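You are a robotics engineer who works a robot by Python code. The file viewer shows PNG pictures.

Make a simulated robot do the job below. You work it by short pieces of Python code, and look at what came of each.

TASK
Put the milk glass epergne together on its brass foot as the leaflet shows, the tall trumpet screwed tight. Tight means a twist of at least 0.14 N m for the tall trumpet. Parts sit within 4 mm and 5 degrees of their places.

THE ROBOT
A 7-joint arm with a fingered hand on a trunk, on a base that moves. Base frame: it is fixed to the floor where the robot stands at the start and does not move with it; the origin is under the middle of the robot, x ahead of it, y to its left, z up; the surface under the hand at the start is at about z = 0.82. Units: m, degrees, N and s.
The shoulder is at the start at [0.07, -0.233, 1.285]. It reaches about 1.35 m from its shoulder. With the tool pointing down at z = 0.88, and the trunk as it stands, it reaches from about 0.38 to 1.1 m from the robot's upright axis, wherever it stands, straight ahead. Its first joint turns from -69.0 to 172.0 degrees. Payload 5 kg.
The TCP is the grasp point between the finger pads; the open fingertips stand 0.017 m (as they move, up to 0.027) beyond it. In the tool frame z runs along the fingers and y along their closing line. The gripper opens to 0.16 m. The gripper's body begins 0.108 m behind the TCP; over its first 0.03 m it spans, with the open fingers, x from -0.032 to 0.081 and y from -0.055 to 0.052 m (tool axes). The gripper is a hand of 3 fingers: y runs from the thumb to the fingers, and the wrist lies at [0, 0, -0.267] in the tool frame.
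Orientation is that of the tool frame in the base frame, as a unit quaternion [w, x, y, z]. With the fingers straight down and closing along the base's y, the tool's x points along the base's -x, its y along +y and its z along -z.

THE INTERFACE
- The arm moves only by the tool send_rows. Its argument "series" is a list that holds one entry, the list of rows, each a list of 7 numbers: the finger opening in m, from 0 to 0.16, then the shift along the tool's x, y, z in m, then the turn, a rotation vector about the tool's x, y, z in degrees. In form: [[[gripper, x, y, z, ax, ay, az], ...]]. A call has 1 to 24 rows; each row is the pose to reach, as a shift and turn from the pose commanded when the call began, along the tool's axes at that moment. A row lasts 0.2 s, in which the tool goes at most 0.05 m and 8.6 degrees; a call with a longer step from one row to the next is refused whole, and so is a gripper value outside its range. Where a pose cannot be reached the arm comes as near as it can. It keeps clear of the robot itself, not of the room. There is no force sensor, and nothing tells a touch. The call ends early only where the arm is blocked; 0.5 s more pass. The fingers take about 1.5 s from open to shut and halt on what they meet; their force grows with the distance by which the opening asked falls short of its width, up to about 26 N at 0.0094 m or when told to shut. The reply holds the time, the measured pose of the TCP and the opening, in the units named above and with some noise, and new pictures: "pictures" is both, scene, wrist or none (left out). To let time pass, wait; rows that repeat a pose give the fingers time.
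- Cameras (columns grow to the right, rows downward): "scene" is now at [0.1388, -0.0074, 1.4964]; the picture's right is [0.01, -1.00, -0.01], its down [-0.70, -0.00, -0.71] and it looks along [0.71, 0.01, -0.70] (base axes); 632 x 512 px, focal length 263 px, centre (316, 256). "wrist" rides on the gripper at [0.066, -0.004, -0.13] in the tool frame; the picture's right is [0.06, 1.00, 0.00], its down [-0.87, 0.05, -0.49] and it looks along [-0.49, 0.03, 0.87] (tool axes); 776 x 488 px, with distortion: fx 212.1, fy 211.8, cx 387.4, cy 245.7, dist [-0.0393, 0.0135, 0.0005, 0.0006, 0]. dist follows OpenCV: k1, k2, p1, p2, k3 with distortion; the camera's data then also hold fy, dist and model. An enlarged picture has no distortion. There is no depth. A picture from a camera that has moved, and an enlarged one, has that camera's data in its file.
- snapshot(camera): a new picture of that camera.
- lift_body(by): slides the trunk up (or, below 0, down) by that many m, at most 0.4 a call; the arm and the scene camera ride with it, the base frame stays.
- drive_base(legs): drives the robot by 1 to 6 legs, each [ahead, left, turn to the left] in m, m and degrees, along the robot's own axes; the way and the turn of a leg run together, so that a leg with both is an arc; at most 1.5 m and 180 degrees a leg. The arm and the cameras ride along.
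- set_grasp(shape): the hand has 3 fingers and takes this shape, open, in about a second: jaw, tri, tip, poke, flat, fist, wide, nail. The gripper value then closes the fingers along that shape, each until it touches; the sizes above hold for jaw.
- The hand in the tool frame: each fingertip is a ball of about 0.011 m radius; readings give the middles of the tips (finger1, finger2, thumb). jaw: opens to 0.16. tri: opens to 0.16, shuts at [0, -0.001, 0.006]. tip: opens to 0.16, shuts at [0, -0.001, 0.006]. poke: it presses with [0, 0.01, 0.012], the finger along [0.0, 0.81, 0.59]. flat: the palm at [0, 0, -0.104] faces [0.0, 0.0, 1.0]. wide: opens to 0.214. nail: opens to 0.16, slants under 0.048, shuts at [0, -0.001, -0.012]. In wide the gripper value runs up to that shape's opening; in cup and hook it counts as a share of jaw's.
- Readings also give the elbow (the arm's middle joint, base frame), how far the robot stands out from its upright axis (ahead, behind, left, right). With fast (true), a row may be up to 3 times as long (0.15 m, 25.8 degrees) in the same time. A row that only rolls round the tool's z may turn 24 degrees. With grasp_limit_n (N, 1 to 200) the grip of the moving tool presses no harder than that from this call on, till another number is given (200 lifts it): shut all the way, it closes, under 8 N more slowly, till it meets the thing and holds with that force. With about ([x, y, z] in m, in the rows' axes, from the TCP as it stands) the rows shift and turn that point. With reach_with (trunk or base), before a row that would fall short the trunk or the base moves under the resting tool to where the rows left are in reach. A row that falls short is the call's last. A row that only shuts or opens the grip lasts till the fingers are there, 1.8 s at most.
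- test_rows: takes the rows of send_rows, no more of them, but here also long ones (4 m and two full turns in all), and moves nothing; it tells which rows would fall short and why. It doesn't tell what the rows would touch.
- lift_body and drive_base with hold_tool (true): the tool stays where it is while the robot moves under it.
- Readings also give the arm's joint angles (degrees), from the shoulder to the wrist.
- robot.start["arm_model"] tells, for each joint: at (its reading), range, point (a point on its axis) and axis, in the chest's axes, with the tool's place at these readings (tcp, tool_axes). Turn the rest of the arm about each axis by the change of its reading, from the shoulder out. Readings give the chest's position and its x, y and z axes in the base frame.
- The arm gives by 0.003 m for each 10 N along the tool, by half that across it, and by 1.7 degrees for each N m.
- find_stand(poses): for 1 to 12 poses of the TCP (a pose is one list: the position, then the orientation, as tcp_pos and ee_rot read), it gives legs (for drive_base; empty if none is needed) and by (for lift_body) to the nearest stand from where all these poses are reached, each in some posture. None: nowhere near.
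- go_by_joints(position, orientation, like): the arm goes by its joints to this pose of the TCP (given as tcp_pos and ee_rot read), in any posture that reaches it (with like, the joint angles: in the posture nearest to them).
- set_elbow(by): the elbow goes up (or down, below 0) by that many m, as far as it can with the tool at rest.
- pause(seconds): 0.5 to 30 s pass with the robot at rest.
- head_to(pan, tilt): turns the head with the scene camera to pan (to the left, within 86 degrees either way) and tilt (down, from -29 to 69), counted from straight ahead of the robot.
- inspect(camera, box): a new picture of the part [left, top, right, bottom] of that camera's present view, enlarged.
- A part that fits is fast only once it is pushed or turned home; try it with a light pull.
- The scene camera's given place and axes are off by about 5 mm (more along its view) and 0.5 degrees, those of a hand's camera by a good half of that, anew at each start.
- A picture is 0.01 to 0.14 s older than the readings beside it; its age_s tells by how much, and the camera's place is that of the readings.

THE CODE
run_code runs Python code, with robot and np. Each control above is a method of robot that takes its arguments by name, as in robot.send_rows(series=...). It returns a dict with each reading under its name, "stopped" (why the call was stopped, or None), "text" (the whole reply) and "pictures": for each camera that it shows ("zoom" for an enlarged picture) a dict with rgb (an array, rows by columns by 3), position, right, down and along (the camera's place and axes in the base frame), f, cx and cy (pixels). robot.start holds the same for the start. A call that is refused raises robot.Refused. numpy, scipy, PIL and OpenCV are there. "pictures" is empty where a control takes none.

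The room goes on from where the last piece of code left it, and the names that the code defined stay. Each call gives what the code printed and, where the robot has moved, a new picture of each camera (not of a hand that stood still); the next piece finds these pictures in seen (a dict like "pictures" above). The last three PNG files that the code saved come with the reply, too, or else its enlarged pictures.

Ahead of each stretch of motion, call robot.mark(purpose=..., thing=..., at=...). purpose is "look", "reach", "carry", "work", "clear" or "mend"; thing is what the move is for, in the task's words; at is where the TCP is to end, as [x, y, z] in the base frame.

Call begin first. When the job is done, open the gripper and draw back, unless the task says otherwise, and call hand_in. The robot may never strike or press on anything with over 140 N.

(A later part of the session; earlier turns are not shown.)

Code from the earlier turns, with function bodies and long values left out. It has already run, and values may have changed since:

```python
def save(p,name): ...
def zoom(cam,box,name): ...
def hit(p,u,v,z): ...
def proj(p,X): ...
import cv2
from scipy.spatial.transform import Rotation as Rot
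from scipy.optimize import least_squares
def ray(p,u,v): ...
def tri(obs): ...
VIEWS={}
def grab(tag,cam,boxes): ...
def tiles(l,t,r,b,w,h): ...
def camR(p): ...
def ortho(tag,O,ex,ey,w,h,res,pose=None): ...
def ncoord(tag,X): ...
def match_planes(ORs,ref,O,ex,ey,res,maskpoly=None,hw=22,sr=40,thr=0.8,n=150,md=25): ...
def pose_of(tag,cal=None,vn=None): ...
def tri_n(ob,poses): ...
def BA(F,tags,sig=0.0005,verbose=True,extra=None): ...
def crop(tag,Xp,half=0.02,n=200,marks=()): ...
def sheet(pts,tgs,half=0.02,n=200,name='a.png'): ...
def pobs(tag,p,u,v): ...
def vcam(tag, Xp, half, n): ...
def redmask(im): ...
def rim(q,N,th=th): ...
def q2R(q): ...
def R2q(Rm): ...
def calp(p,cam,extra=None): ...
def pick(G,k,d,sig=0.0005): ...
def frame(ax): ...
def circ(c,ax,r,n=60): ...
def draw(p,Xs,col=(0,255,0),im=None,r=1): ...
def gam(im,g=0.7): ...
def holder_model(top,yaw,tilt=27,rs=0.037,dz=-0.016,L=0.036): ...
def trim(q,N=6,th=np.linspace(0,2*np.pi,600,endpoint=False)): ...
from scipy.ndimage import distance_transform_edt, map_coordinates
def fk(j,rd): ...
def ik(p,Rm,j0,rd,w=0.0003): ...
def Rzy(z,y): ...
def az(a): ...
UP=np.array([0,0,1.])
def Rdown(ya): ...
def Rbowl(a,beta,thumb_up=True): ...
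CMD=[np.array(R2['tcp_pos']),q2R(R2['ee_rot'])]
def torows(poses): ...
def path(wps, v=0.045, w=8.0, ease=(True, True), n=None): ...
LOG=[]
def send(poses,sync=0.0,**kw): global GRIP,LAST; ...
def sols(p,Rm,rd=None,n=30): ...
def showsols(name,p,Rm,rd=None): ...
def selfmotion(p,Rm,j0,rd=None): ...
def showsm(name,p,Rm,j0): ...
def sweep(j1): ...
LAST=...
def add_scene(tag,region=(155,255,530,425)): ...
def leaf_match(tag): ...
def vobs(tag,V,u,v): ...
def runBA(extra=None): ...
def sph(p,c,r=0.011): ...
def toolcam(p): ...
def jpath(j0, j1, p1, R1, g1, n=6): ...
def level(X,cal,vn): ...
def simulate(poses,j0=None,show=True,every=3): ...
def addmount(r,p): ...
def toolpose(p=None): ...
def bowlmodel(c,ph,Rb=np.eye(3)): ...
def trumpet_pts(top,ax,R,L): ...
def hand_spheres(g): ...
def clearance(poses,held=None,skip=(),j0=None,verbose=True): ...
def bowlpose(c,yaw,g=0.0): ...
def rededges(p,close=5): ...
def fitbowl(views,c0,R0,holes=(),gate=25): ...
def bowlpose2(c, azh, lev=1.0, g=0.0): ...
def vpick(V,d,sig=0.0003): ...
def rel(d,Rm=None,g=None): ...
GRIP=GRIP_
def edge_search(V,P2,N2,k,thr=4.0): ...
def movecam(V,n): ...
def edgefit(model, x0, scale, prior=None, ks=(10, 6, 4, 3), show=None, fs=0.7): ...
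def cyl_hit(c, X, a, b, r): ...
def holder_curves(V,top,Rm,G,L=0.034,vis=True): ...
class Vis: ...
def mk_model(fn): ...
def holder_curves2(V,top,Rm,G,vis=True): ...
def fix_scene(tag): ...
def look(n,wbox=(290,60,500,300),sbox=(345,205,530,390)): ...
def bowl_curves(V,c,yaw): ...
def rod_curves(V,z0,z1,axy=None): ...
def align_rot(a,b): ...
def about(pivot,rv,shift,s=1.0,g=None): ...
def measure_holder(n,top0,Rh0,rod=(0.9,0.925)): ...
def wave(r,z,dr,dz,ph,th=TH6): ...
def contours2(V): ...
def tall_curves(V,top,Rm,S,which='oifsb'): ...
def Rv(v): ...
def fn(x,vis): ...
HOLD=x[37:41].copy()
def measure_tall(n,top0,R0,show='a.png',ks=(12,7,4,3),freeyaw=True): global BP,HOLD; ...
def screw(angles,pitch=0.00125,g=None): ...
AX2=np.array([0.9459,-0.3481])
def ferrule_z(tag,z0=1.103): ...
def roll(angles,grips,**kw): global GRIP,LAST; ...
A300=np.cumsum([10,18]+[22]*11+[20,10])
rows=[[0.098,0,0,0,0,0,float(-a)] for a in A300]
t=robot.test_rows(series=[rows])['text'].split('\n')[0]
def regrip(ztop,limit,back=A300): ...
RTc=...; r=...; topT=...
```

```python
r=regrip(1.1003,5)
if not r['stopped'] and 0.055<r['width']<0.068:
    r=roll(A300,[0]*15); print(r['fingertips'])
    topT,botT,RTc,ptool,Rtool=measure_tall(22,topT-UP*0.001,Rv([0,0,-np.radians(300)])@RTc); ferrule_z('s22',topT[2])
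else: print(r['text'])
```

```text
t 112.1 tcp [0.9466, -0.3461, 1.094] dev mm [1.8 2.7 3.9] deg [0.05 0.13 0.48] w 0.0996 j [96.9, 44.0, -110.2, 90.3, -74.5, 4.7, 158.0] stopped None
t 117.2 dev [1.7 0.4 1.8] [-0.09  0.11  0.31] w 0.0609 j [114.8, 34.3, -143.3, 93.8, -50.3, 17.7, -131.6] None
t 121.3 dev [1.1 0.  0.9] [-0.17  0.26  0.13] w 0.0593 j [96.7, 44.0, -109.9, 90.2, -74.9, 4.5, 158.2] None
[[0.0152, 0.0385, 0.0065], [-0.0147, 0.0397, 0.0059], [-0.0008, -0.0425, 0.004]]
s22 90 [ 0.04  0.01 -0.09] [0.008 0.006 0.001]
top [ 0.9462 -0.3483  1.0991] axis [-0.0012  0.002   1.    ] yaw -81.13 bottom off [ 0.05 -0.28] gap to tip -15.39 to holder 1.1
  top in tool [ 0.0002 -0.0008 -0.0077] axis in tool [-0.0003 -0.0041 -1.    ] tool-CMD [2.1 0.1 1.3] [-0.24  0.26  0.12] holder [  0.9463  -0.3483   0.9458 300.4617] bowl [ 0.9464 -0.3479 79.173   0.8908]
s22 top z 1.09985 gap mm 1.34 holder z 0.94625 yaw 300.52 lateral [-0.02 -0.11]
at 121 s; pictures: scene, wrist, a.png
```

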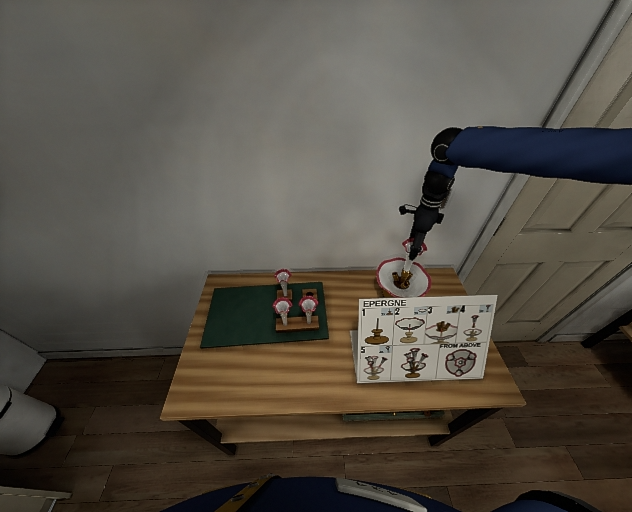

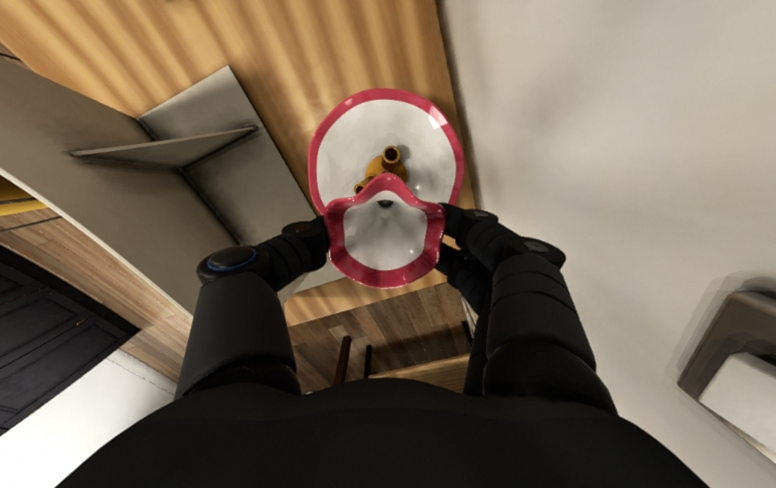

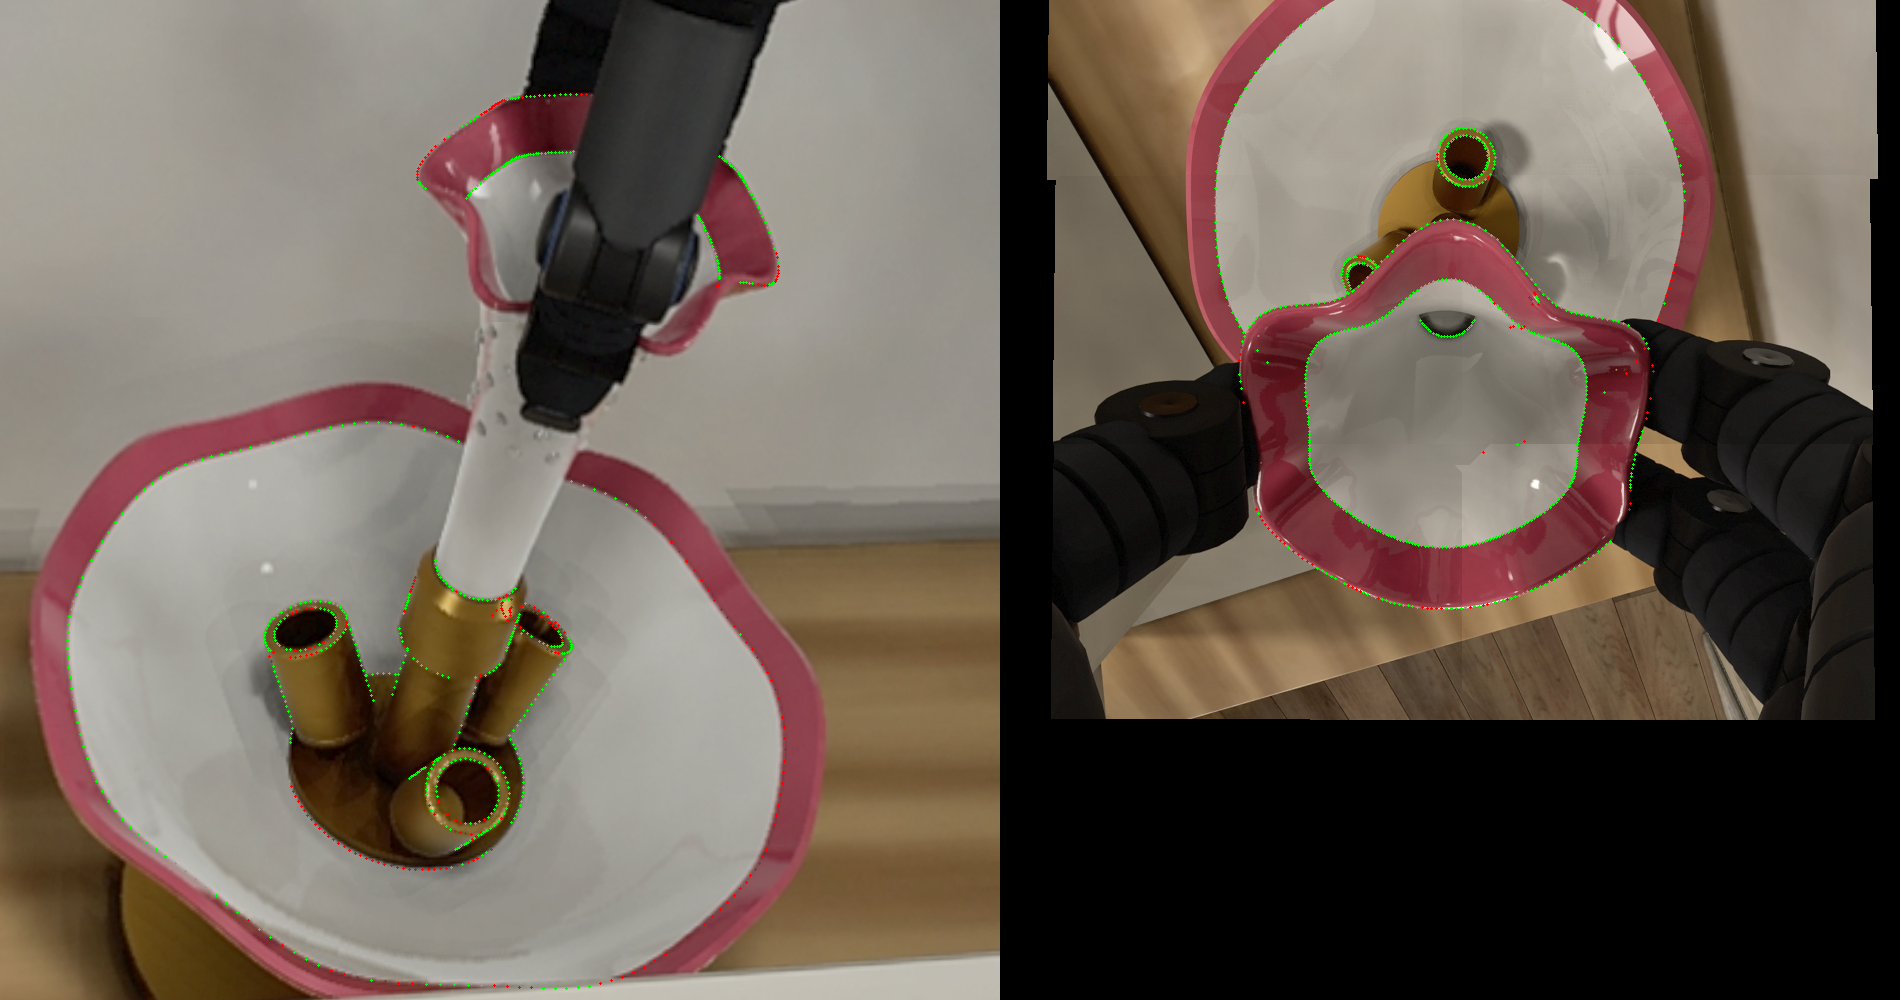

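```python
r=regrip(1.0993,5)
def yawof(Rm): return np.degrees(np.arctan2(Rm[1,0],Rm[0,0]))
def turn(n,deg,step=8.3,dz=None,**kw):
    global topT,botT,RTc,ptool,Rtool
    k=max(2,int(np.ceil(deg/step))+1); w=np.ones(k); w[0]=w[-1]=0.5; ang=np.cumsum(w)/w.sum()*deg
    piv=CMD[0]+CMD[1]@np.array([0.0002,-0.0006,-0.008]); dz=-0.00125*deg/360 if dz is None else dz
    ps=[about(piv,[0,0,-np.radians(a)],[0,0,dz*a/deg]) for a in ang]
    t=robot.test_rows(series=[torows(ps)])['text'].split('\n')[0]
    if not t.startswith('every'): print(t); return
    y0=yawof(RTc); h0=HOLD[3]; r=send(ps,**kw); print(r['fingertips'])
    topT,botT,RTc,ptool,Rtool=measure_tall(n,topT-UP*0.00125*deg/360,Rv([0,0,-np.radians(deg)])@RTc); ferrule_z(f's{n}',topT[2])
    print('hand',deg,'trumpet turned',round((y0-yawof(RTc))%360,2),'holder turned',round(h0-HOLD[3],2))
if not r['stopped'] and 0.055<r['width']<0.068:
    turn(23,176,dz=-0.0012)
```

```text
t 123.6 tcp [0.9463, -0.3476, 1.0912] dev mm [1.5 1.2 2.1] deg [-0.17  0.26  0.23] w 0.0966 j [96.7, 44.0, -109.8, 90.2, -74.9, 4.5, 158.2] stopped None
t 128.9 dev [2.5 1.8 2.2] [-0.2   0.1   0.31] w 0.0612 j [114.6, 34.2, -143.1, 93.7, -50.5, 17.4, -131.7] None
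t 134.0 tcp [0.9476, -0.3468, 1.0889] dev mm [2.6 0.8 1. ] deg [-0.51  0.19  0.22] w 0.059 j [99.0, 42.8, -114.4, 90.5, -72.3, 5.7, 35.5] stopped None
[[0.0149, 0.0389, 0.0056], [-0.0147, 0.039, 0.0062], [0.0003, -0.0422, 0.0042]]
s23 90 [0.08 0.06 0.  ] [ 0.005 -0.002 -0.   ]
top [ 0.9461 -0.3481  1.0987] axis [-0.0017  0.0025  1.    ] yaw 103.04 bottom off [ 0.22 -0.2 ] gap to tip -15.87 to holder 0.53
  top in tool [-0.0004 -0.0012 -0.0092] axis in tool [ 0.0057 -0.0079 -1.    ] tool-CMD [0.4 0.4 1.5] [-0.45  0.04  0.07] holder [  0.9461  -0.3483   0.9459 300.5428] bowl [ 0.9469 -0.3476 79.1133  0.8904]
s23 top z 1.09917 gap mm 0.74 holder z 0.94617 yaw 300.5 lateral [-0.07 -0.13]
hand 176 trumpet turned 175.83 holder turned -0.08
at 134 s; pictures: scene, wrist, a.png
```

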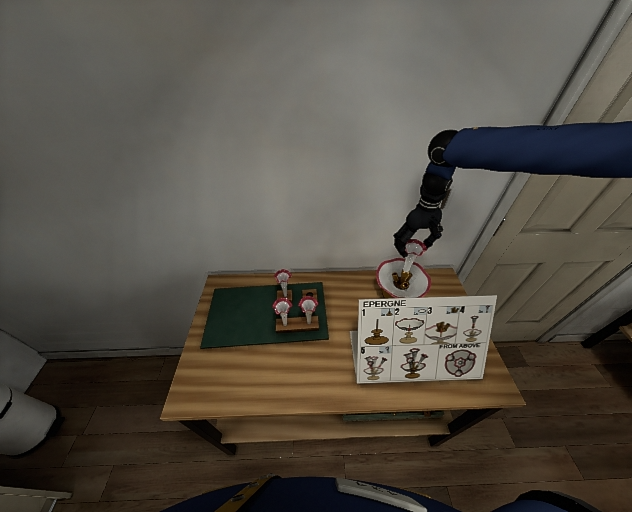

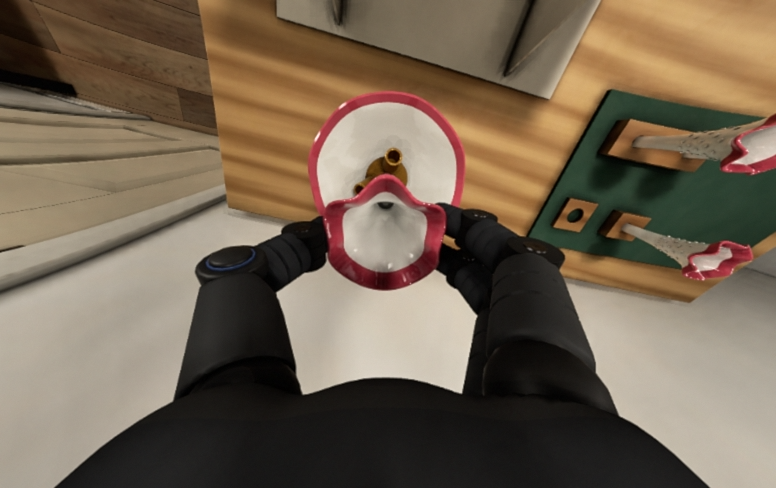

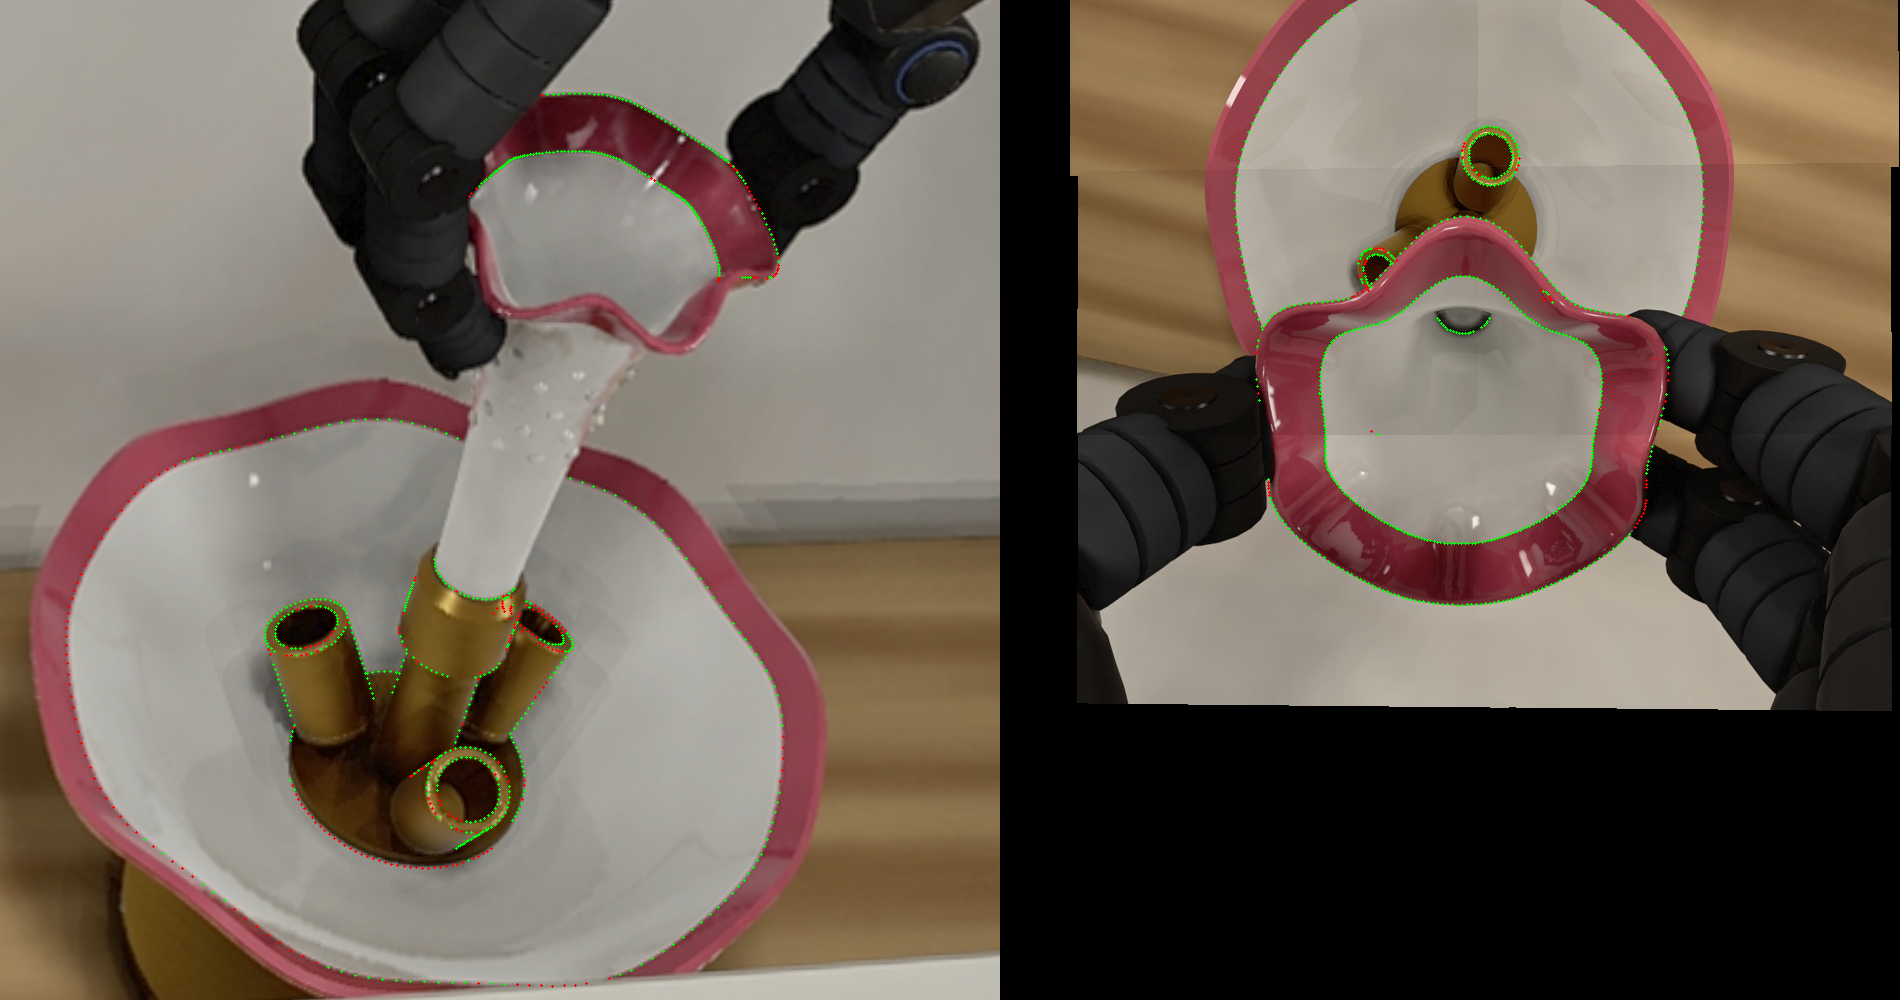

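```python
turn(24,45,dz=-0.0005)
```

```text
t 135.7 tcp [0.948, -0.3473, 1.0887] dev mm [2.6 0.5 1.3] deg [-0.21  0.    0.52] w 0.0584 j [99.2, 43.1, -114.0, 90.6, -72.5, 6.0, 80.0] stopped None
[[0.0153, 0.0376, 0.0063], [-0.0144, 0.0398, 0.0072], [0.0003, -0.0422, 0.0042]]
s24 90 [ 0.05  0.05 -0.  ] [0.008 0.001 0.001]
top [ 0.9461 -0.3482  1.0984] axis [-0.0026  0.0014  1.    ] yaw 61.3 bottom off [ 0.42 -0.23] gap to tip -16.1 to holder 0.23
  top in tool [-0.0002 -0.001  -0.0092] axis in tool [ 0.0026 -0.0046 -1.    ] tool-CMD [1.  0.6 1.8] [-0.13 -0.08  0.57] holder [  0.9461  -0.3482   0.9459 300.4014] bowl [ 0.9467 -0.3478 78.6413  0.8905]
s24 top z 1.09901 gap mm 0.59 holder z 0.94617 yaw 300.5 lateral [-0.  -0.2]
hand 45 trumpet turned 41.74 holder turned 0.14
at 136 s; pictures: scene, wrist, a.png
```

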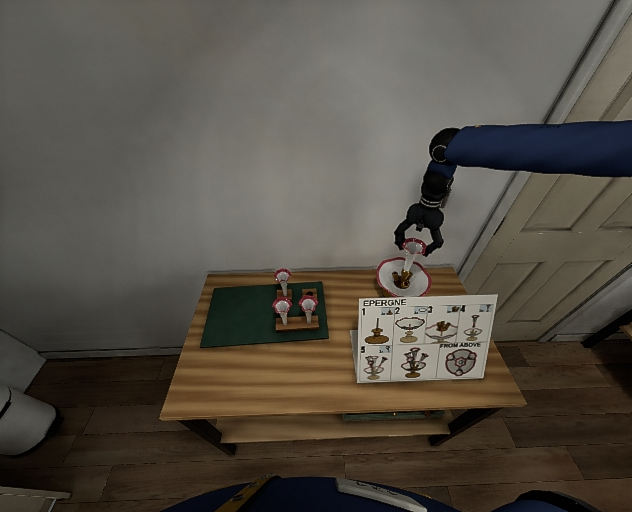

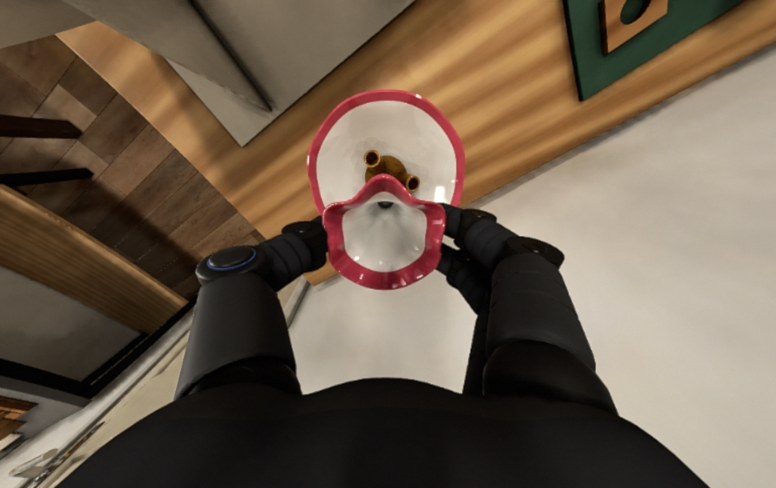

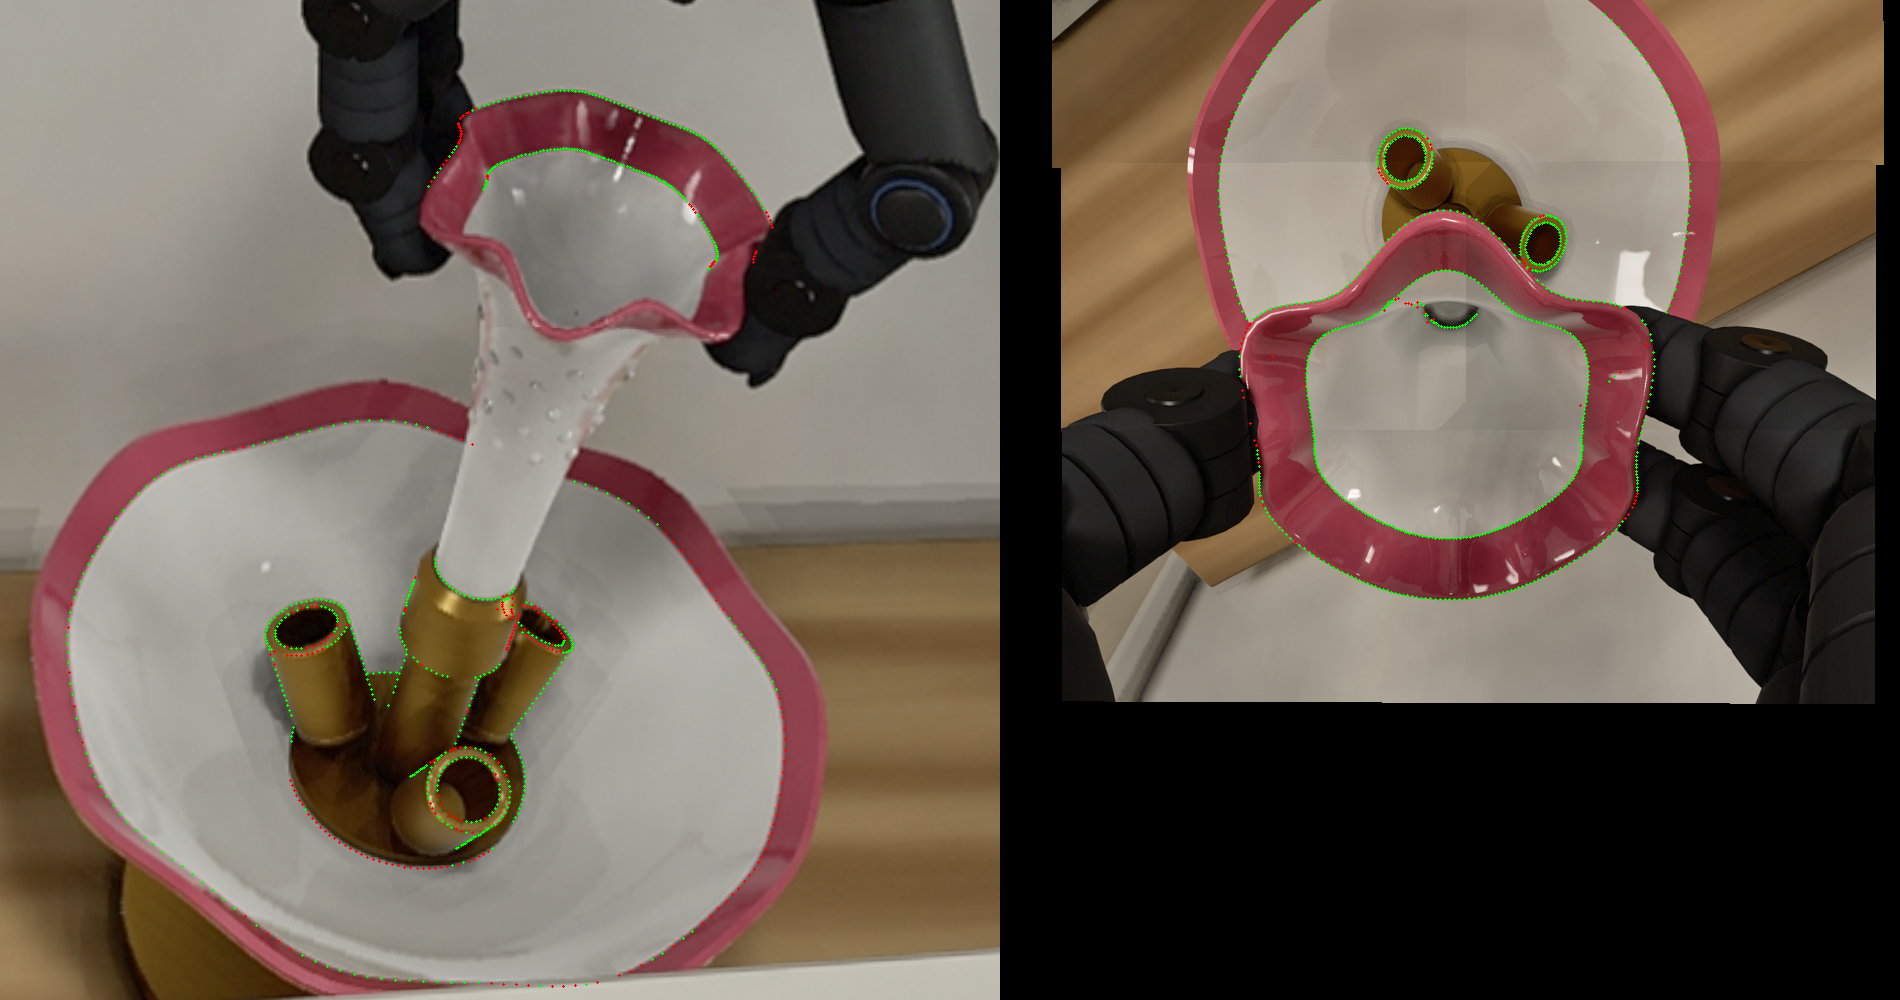

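```python
turn(25,12,step=4,dz=-0.0005)
```

```text
t 136.9 tcp [0.9466, -0.348, 1.0884] dev mm [ 1.2 -0.1  1.5] deg [-0.14  0.23  0.01] w 0.0583 j [98.5, 43.0, -113.6, 90.2, -72.6, 5.9, 92.1] stopped None
[[0.0147, 0.0375, 0.0062], [-0.0149, 0.0383, 0.0065], [-0.0003, -0.0431, 0.0046]]
s25 90 [ 0.05  0.03 -0.04] [0.008 0.    0.002]
top [ 0.9496 -0.3501  1.0927] axis [ 0.018  -0.0054  0.9998] yaw 51.99 bottom off [ 4.98 -2.09] gap to tip -21.85 to holder -5.56
  top in tool [-0.0046  0.0014 -0.0042] axis in tool [-0.0162  0.0009 -0.9999] tool-CMD [-0.1  0.1  1.5] [-0.27  0.12  0.16] holder [  0.9419  -0.3472   0.946  295.9918] bowl [ 0.9426 -0.3468 75.156   0.8904]
s25 top z 1.09484 gap mm -1.52 holder z 0.9441 yaw 295.68 lateral [ 0.53 -0.98]
hand 12 trumpet turned 9.3 holder turned 4.41
at 137 s; pictures: scene, wrist, a.png
```

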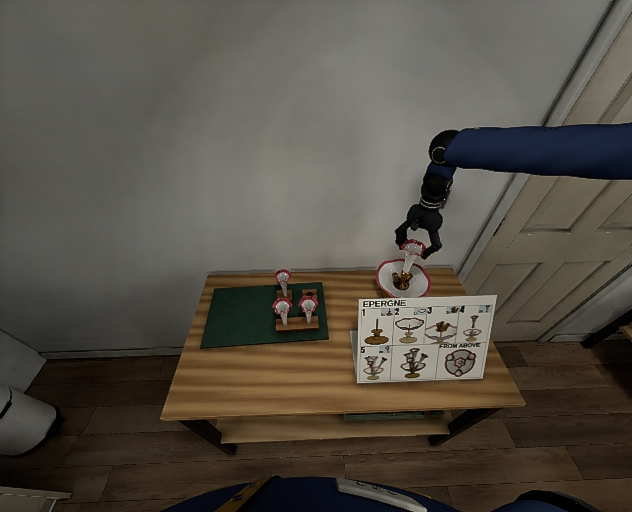

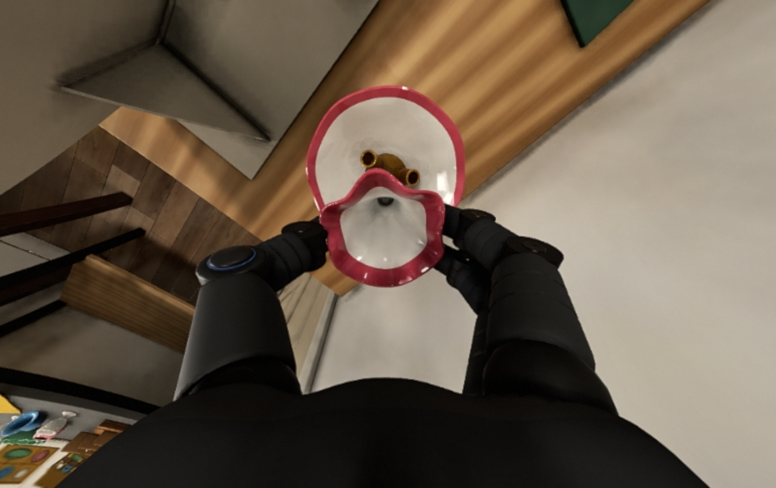

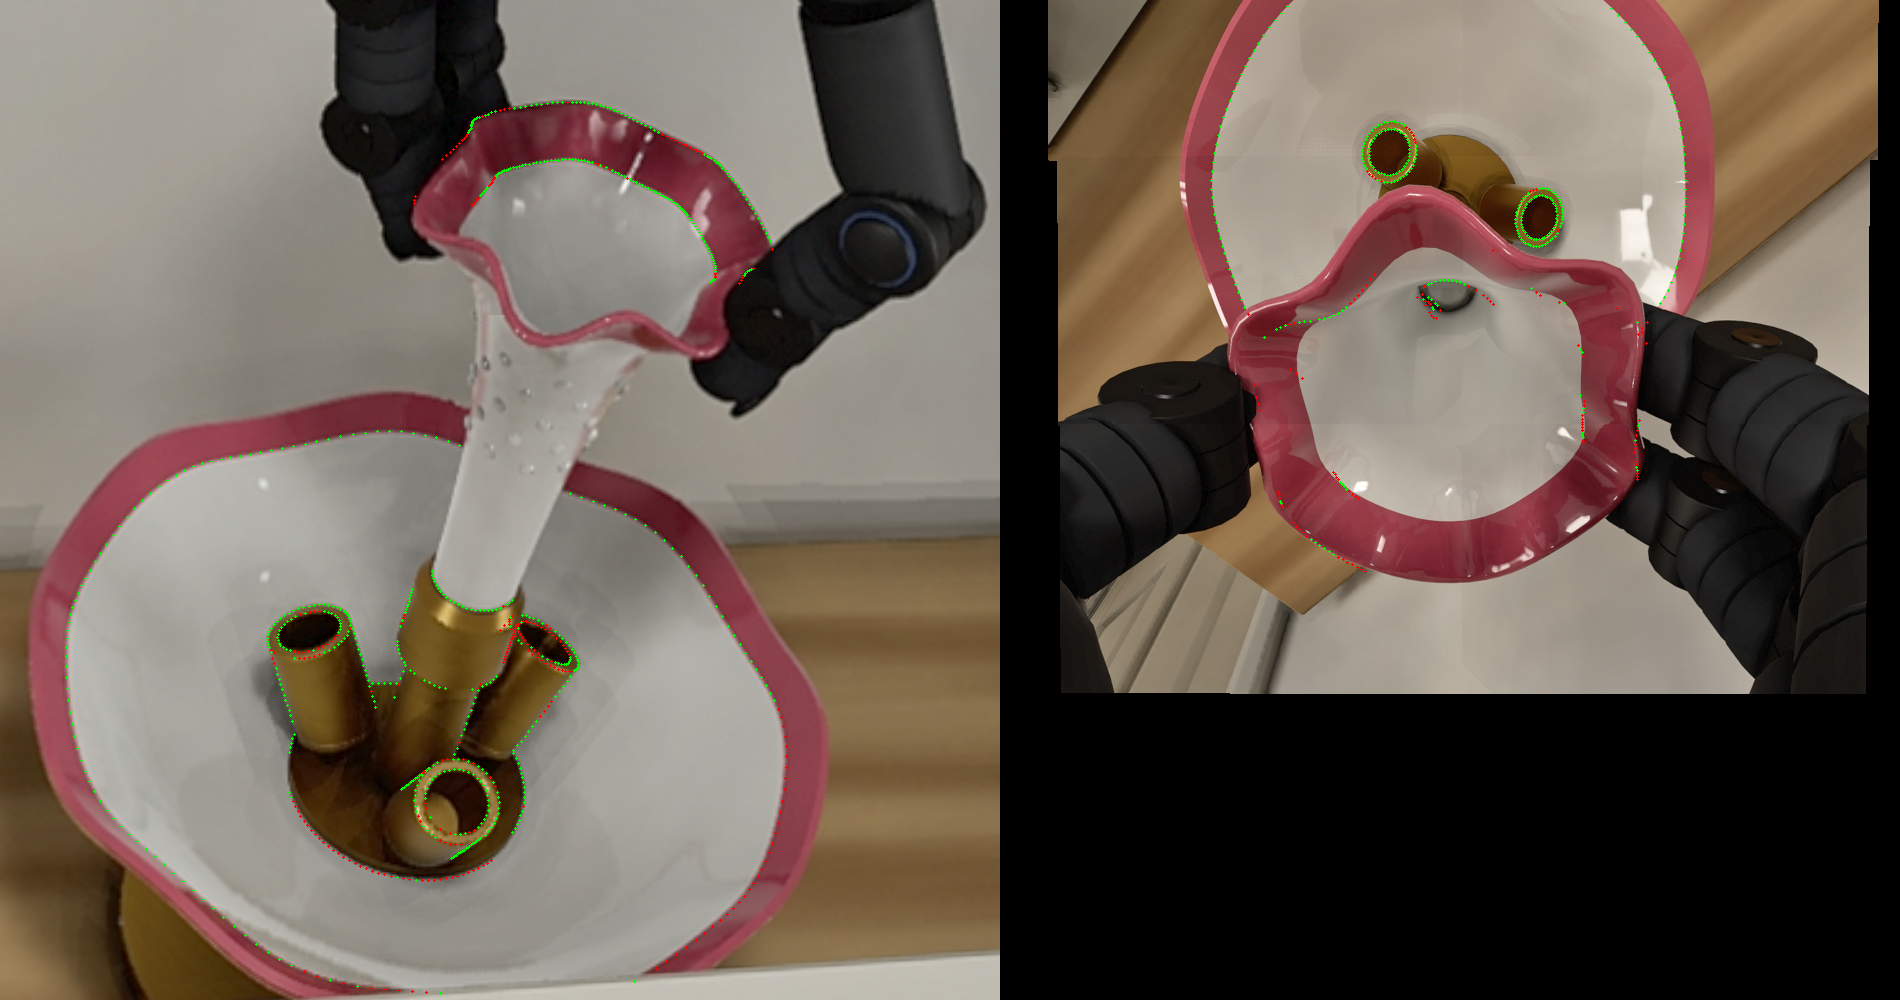

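```python
_look=look
def look(n,**k):
    if f's{n}' not in VIEWS: _look(n,**k)
topT,botT,RTc,ptool,Rtool=measure_tall(25,np.array([0.942,-0.3472,1.0984]),Rot.from_euler('z',56.5,degrees=True).as_matrix())
print(yawof(RTc)-HOLD[3]+360, 'before', 61.3-300.4+360)
```

```text
top [ 0.9422 -0.3465  1.0986] axis [-0.0024  0.0041  1.    ] yaw 55.82 bottom off [0.62 0.07] gap to tip -15.98 to holder 0.3
  top in tool [ 0.0034 -0.0013 -0.0101] axis in tool [ 0.006  -0.0061 -1.    ] tool-CMD [-0.1 -0.1  1.6] [-0.2   0.13  0.14] holder [  0.9419  -0.3472   0.946  296.0108] bowl [ 0.9425 -0.3468 75.0519  0.8905]
119.80497742345915 before 120.90000000000003
at 137 s; pictures: a.png
```

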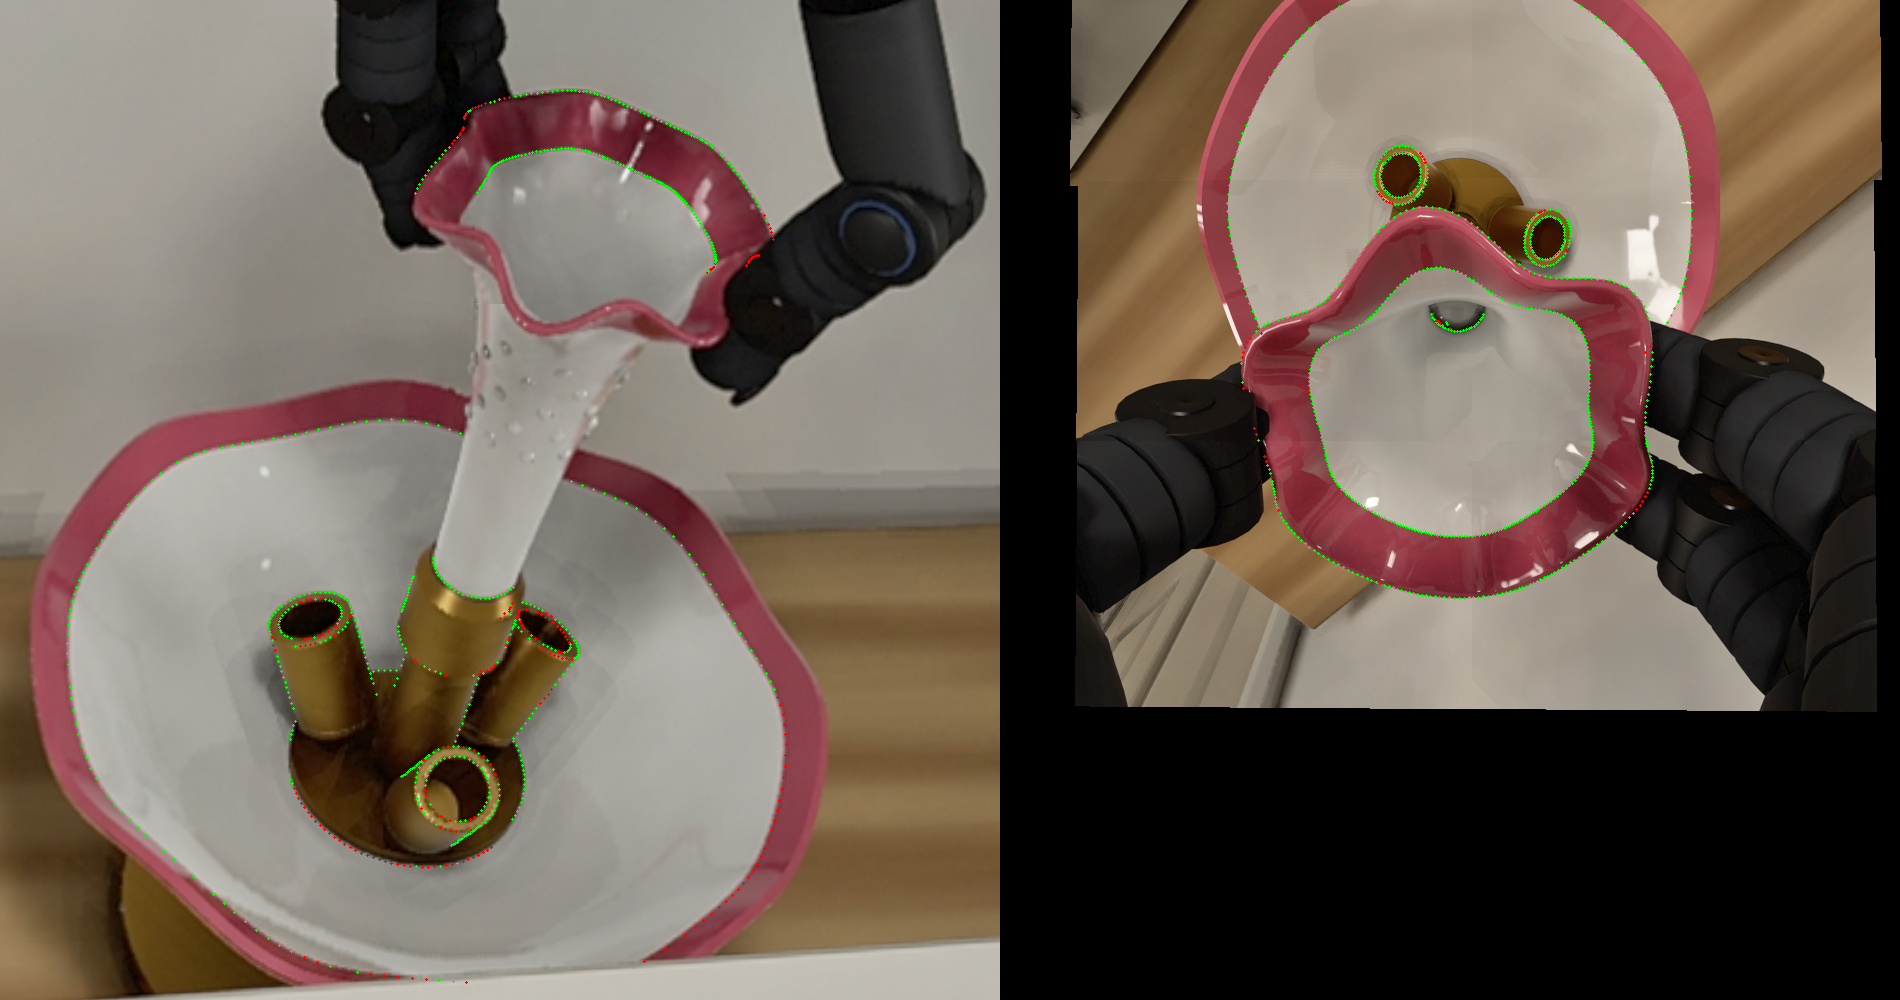

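```python
def widegrab(tag):
    VIEWS.pop(tag,None); grab(tag,'wrist',tiles(100,0,700,260,258,162))
def wrist_rot(ta,tb):
    # turn of the wrist camera between two stops, from features on the table top
    c,Rm=pose_of(ta); O_=np.array([1.11,0.05,0.819]); ims=[]
    for t in (ta,tb):
        im,mk=ortho(t,O_,np.array([0,-1.,0]),np.array([-1.,0,0]),900,700,0.0008,(c,Rm)); g=cv2.cvtColor(im,cv2.COLOR_RGB2GRAY).astype(np.float32)
        ims.append((im,mk,g))
    im=ims[0][0].astype(float); wood=(im[...,0]>1.25*im[...,2])&(im[...,1]>1.15*im[...,2])&(im[...,0]>70)&ims[0][1]&ims[1][1]
    U,V_=np.meshgrid(np.arange(900)*0.0008,np.arange(700)*0.0008); Xw,Yw=1.11-V_,0.05-U
    wood&=(Xw<1.075)&(Yw>-0.64); wood=cv2.erode(wood.astype(np.uint8),np.ones((13,13),np.uint8))
    def hp(g): a=cv2.GaussianBlur(g,(0,0),1.5); b=cv2.GaussianBlur(g,(0,0),12); return (a-b)/(b+5)
    A,B=hp(ims[0][2]),hp(ims[1][2]); yy,xx=np.nonzero(wood); k=slice(None,None,5); yy,xx=yy[k],xx[k]
    Xp=np.c_[Xw[yy,xx],Yw[yy,xx],np.full(len(xx),0.819)]
    def f(x):
        d=(Xp-c-x[:3])@Rv(x[3:]); P=c+d*((0.819-c[2])/d[:,2:3])
        return np.r_[(map_coordinates(B,[(1.11-P[:,0])/0.0008,(0.05-P[:,1])/0.0008],order=1)-A[yy,xx])/0.004*0.1,x[:3]/0.002,x[3:5]/0.003]
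    s=least_squares(f,np.zeros(6),x_scale=[.001]*3+[.002]*3,diff_step=None,loss='soft_l1',f_scale=0.2,jac=lambda x:np.stack([(f(x+h)-f(x-h))/(2*h.sum()) for h in np.diag([1e-4]*3+[2e-4]*3)],1))
    print(ta,tb,'pts',len(xx),'shift mm',(s.x[:3]*1000).round(2),'turn deg',np.degrees(s.x[3:]).round(3)); return s.x
widegrab('q0')
robot.mark(purpose='work',thing='tall trumpet',at=[0.942,-0.347,1.091])
r=send([(CMD[0].copy(),CMD[1].copy(),0.09)])
widegrab('q1'); wrist_rot('q0','q1')
topT,botT,RTc,ptool,Rtool=measure_tall(26,topT,RTc)
print('trumpet-holder',(yawof(RTc)-HOLD[3])%360,'tool yaw',np.degrees(np.arctan2(Rtool[1,1],Rtool[0,1])))
```

```text
t 138.1 tcp [0.9468, -0.3457, 1.0902] dev mm [1.4 2.2 3.3] deg [-0.19  0.12  0.01] w 0.0901 j [98.5, 43.0, -113.5, 90.2, -72.7, 5.9, 92.1] stopped None
q0 q1 pts 29338 shift mm [-2.74  4.55  1.74] turn deg [-0.392 -0.604  0.054]
s26 90 [ 0.    0.04 -0.05] [ 0.006 -0.     0.   ]
top [ 0.942  -0.3471  1.0984] axis [-0.0017  0.0017  1.    ] yaw 55.74 bottom off [ 0.55 -0.04] gap to tip -16.13 to holder 0.19
  top in tool [ 0.0024 -0.0038 -0.0088] axis in tool [ 0.0031 -0.0067 -1.    ] tool-CMD [0.8 1.7 2.6] [-0.2   0.08  0.12] holder [  0.9417  -0.3473   0.946  295.9769] bowl [ 0.9424 -0.347  74.7069  0.8905]
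trumpet-holder 119.76185223691289 tool yaw 44.718398289553456
at 138 s; pictures: scene, wrist, a.png
```

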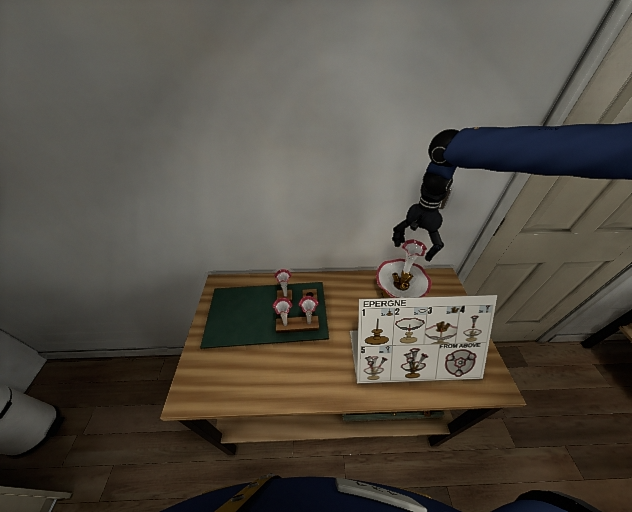

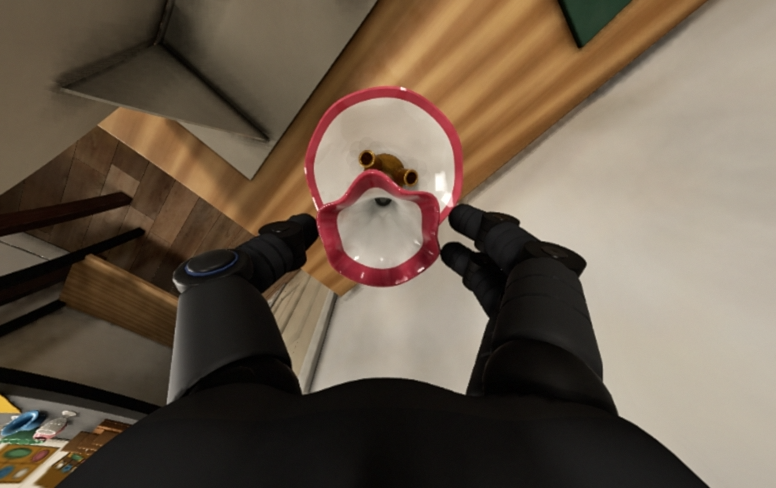

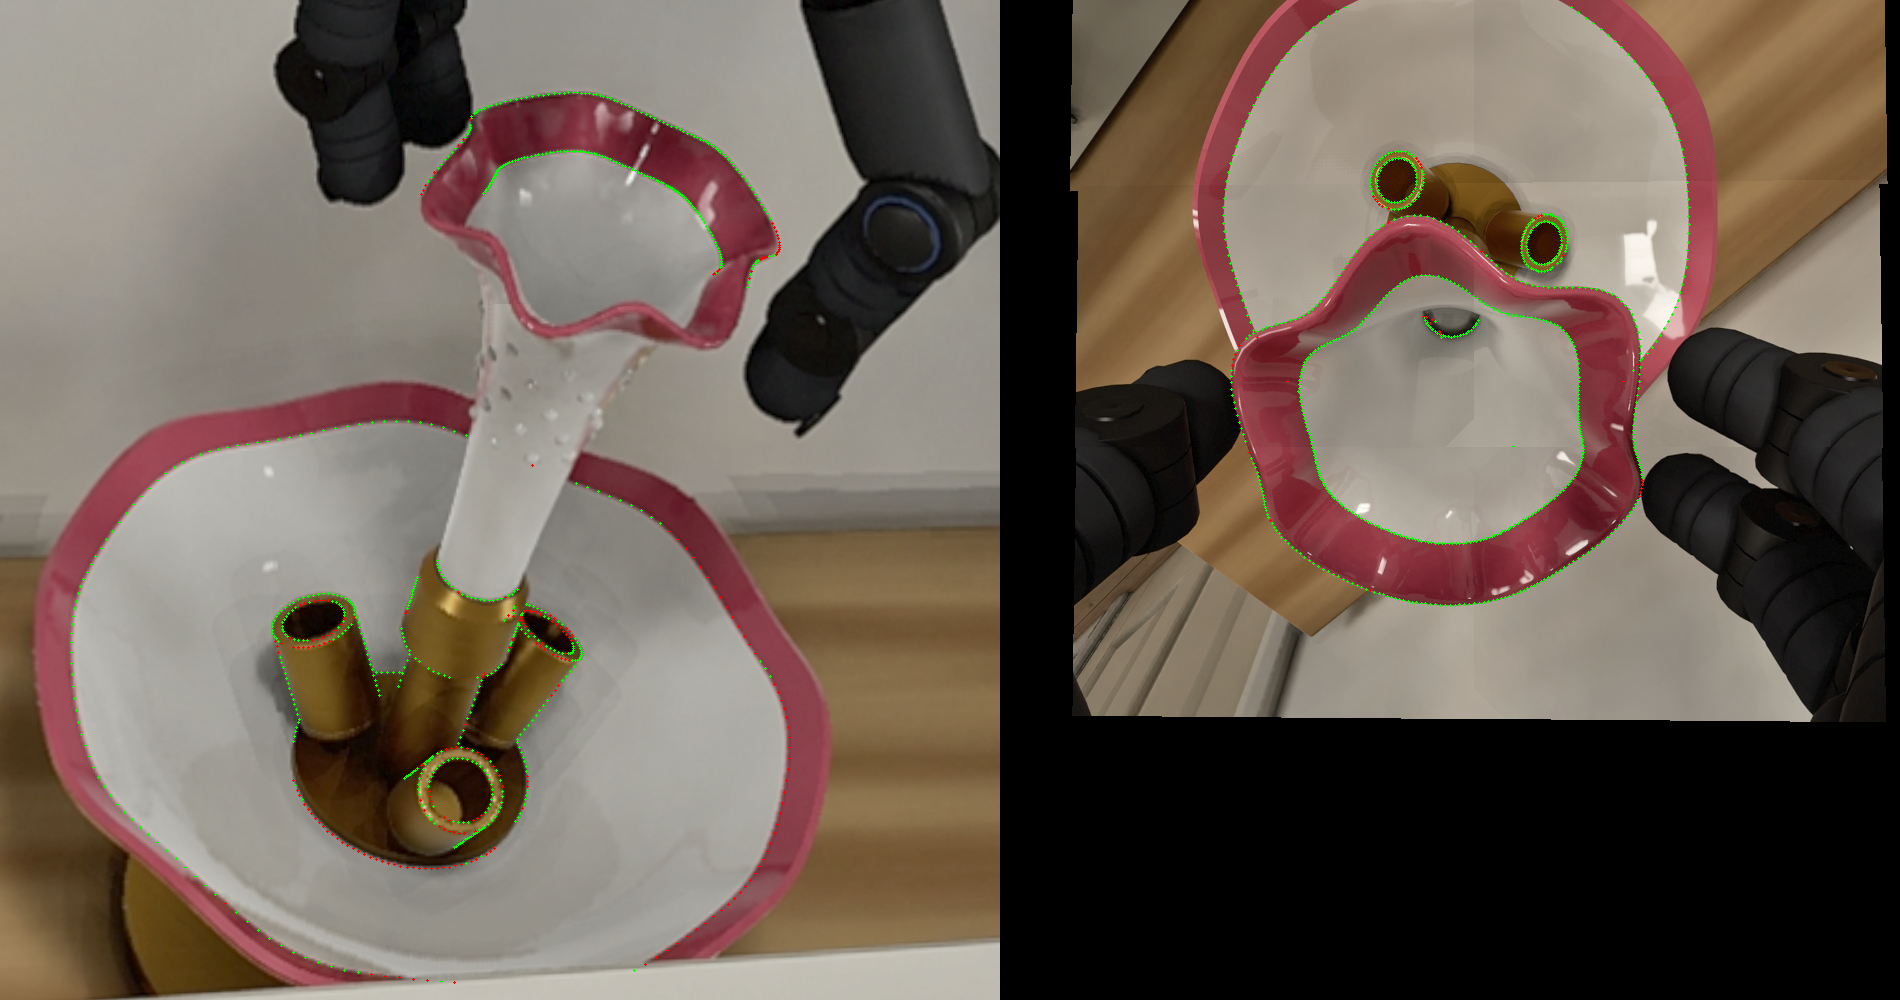

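```python
AX2=np.array([0.9418,-0.3472])
dyaw=yawof(RTc)-np.degrees(np.arctan2(Rtool[1,1],Rtool[0,1]))
Rn=Rv([0,0,np.radians(dyaw)]); ptgt=topT-Rn@Rtool@np.array([0.0002,-0.001,-0.0055]); sh=ptgt-ptool; print(dyaw,sh)
ps=[(CMD[0]+sh*s,Rv([0,0,np.radians(dyaw*s)])@CMD[1],0.09) for s in (0.5,1)]; ps.append((ps[-1][0],ps[-1][1],0.0))
r=send(ps,grasp_limit_n=10); print(r['fingertips'])
widegrab('q2'); topT,botT,RTc,ptool,Rtool=measure_tall(27,topT,RTc,show=None)
def report(): print('trumpet-holder',round((yawof(RTc)-HOLD[3])%360,2),'trumpet-tool',round((yawof(RTc)-np.degrees(np.arctan2(Rtool[1,1],Rtool[0,1]))+180)%360-180,2),'holder',HOLD)
report()
piv=CMD[0]+CMD[1]@(Rtool.T@(topT-ptool))
ps=[about(piv,[0,0,-np.radians(a)],[0,0,-z]) for a,z in ((0,0.0015),(1.5,0.002),(3,0.0022),(4.5,0.0024),(6,0.0026),(8,0.0028))]
r=send(ps); print(r['fingertips'])
widegrab('q3'); x_=wrist_rot('q2','q3')
topT,botT,RTc,ptool,Rtool=measure_tall(28,topT,Rv([0,0,-np.radians(3.5)])@RTc,ks=(20,12,7,4,3)); report()
```

```text
11.020378421494975 [-0.0036 -0.0002  0.0034]
t 140.7 tcp [0.9435, -0.3484, 1.092] dev mm [ 1.6 -0.2  1.7] deg [-0.14  0.22  0.08] w 0.0614 j [100.3, 43.0, -115.7, 91.2, -71.6, 6.9, 81.9] stopped None
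[[0.0151, 0.0413, 0.006], [-0.0141, 0.042, 0.0057], [0.0004, -0.0412, 0.0041]]
s27 90 [ 0.03  0.07 -0.05] [0.003 0.002 0.002]
top [ 0.9422 -0.3474  1.0982] axis [-0.0019  0.0001  1.    ] yaw 55.74 bottom off [ 0.69 -0.01] gap to tip -16.32 to holder 0.08
  top in tool [ 0.0001 -0.0001 -0.0065] axis in tool [ 0.0055 -0.0066 -1.    ] tool-CMD [0.4 0.8 1.4] [-0.06  0.16  0.03] holder [  0.9418  -0.3474   0.9459 296.0514] bowl [ 0.9426 -0.347  74.6296  0.8904]
trumpet-holder 119.69 trumpet-tool 0.1 holder [  0.9418  -0.3474   0.9459 296.0514]
t 142.3 tcp [0.9429, -0.3472, 1.0877] dev mm [1.  1.  0.2] deg [-0.25  0.27  1.27] w 0.0584 j [99.4, 43.1, -114.7, 91.1, -72.2, 6.2, 88.7] stopped None
[[0.0152, 0.0372, 0.0066], [-0.0141, 0.042, 0.0057], [-0.0001, -0.04, 0.0037]]
q2 q3 pts 32971 shift mm [ 88.68 -66.53 -12.14] turn deg [ 8.935 10.1   -2.153]
s28 90 [ 0.06  0.07 -0.02] [ 0.007 -0.003  0.001]
top [ 0.9412 -0.347   1.0985] axis [-0.0032  0.0011  1.    ] yaw 54.38 bottom off [0.64 0.11] gap to tip -16.07 to holder 0.24
  top in tool [ 0.0007  0.0001 -0.0094] axis in tool [ 0.0037 -0.0093 -0.9999] tool-CMD [-0.3  0.5  1.6] [-0.27  0.11  1.14] holder [  0.941   -0.3473   0.946  294.8547] bowl [ 0.9418 -0.347  73.3084  0.8905]
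trumpet-holder 119.53 trumpet-tool 5.63 holder [  0.941   -0.3473   0.946  294.8547]
at 142 s; pictures: scene, wrist, a.png
```

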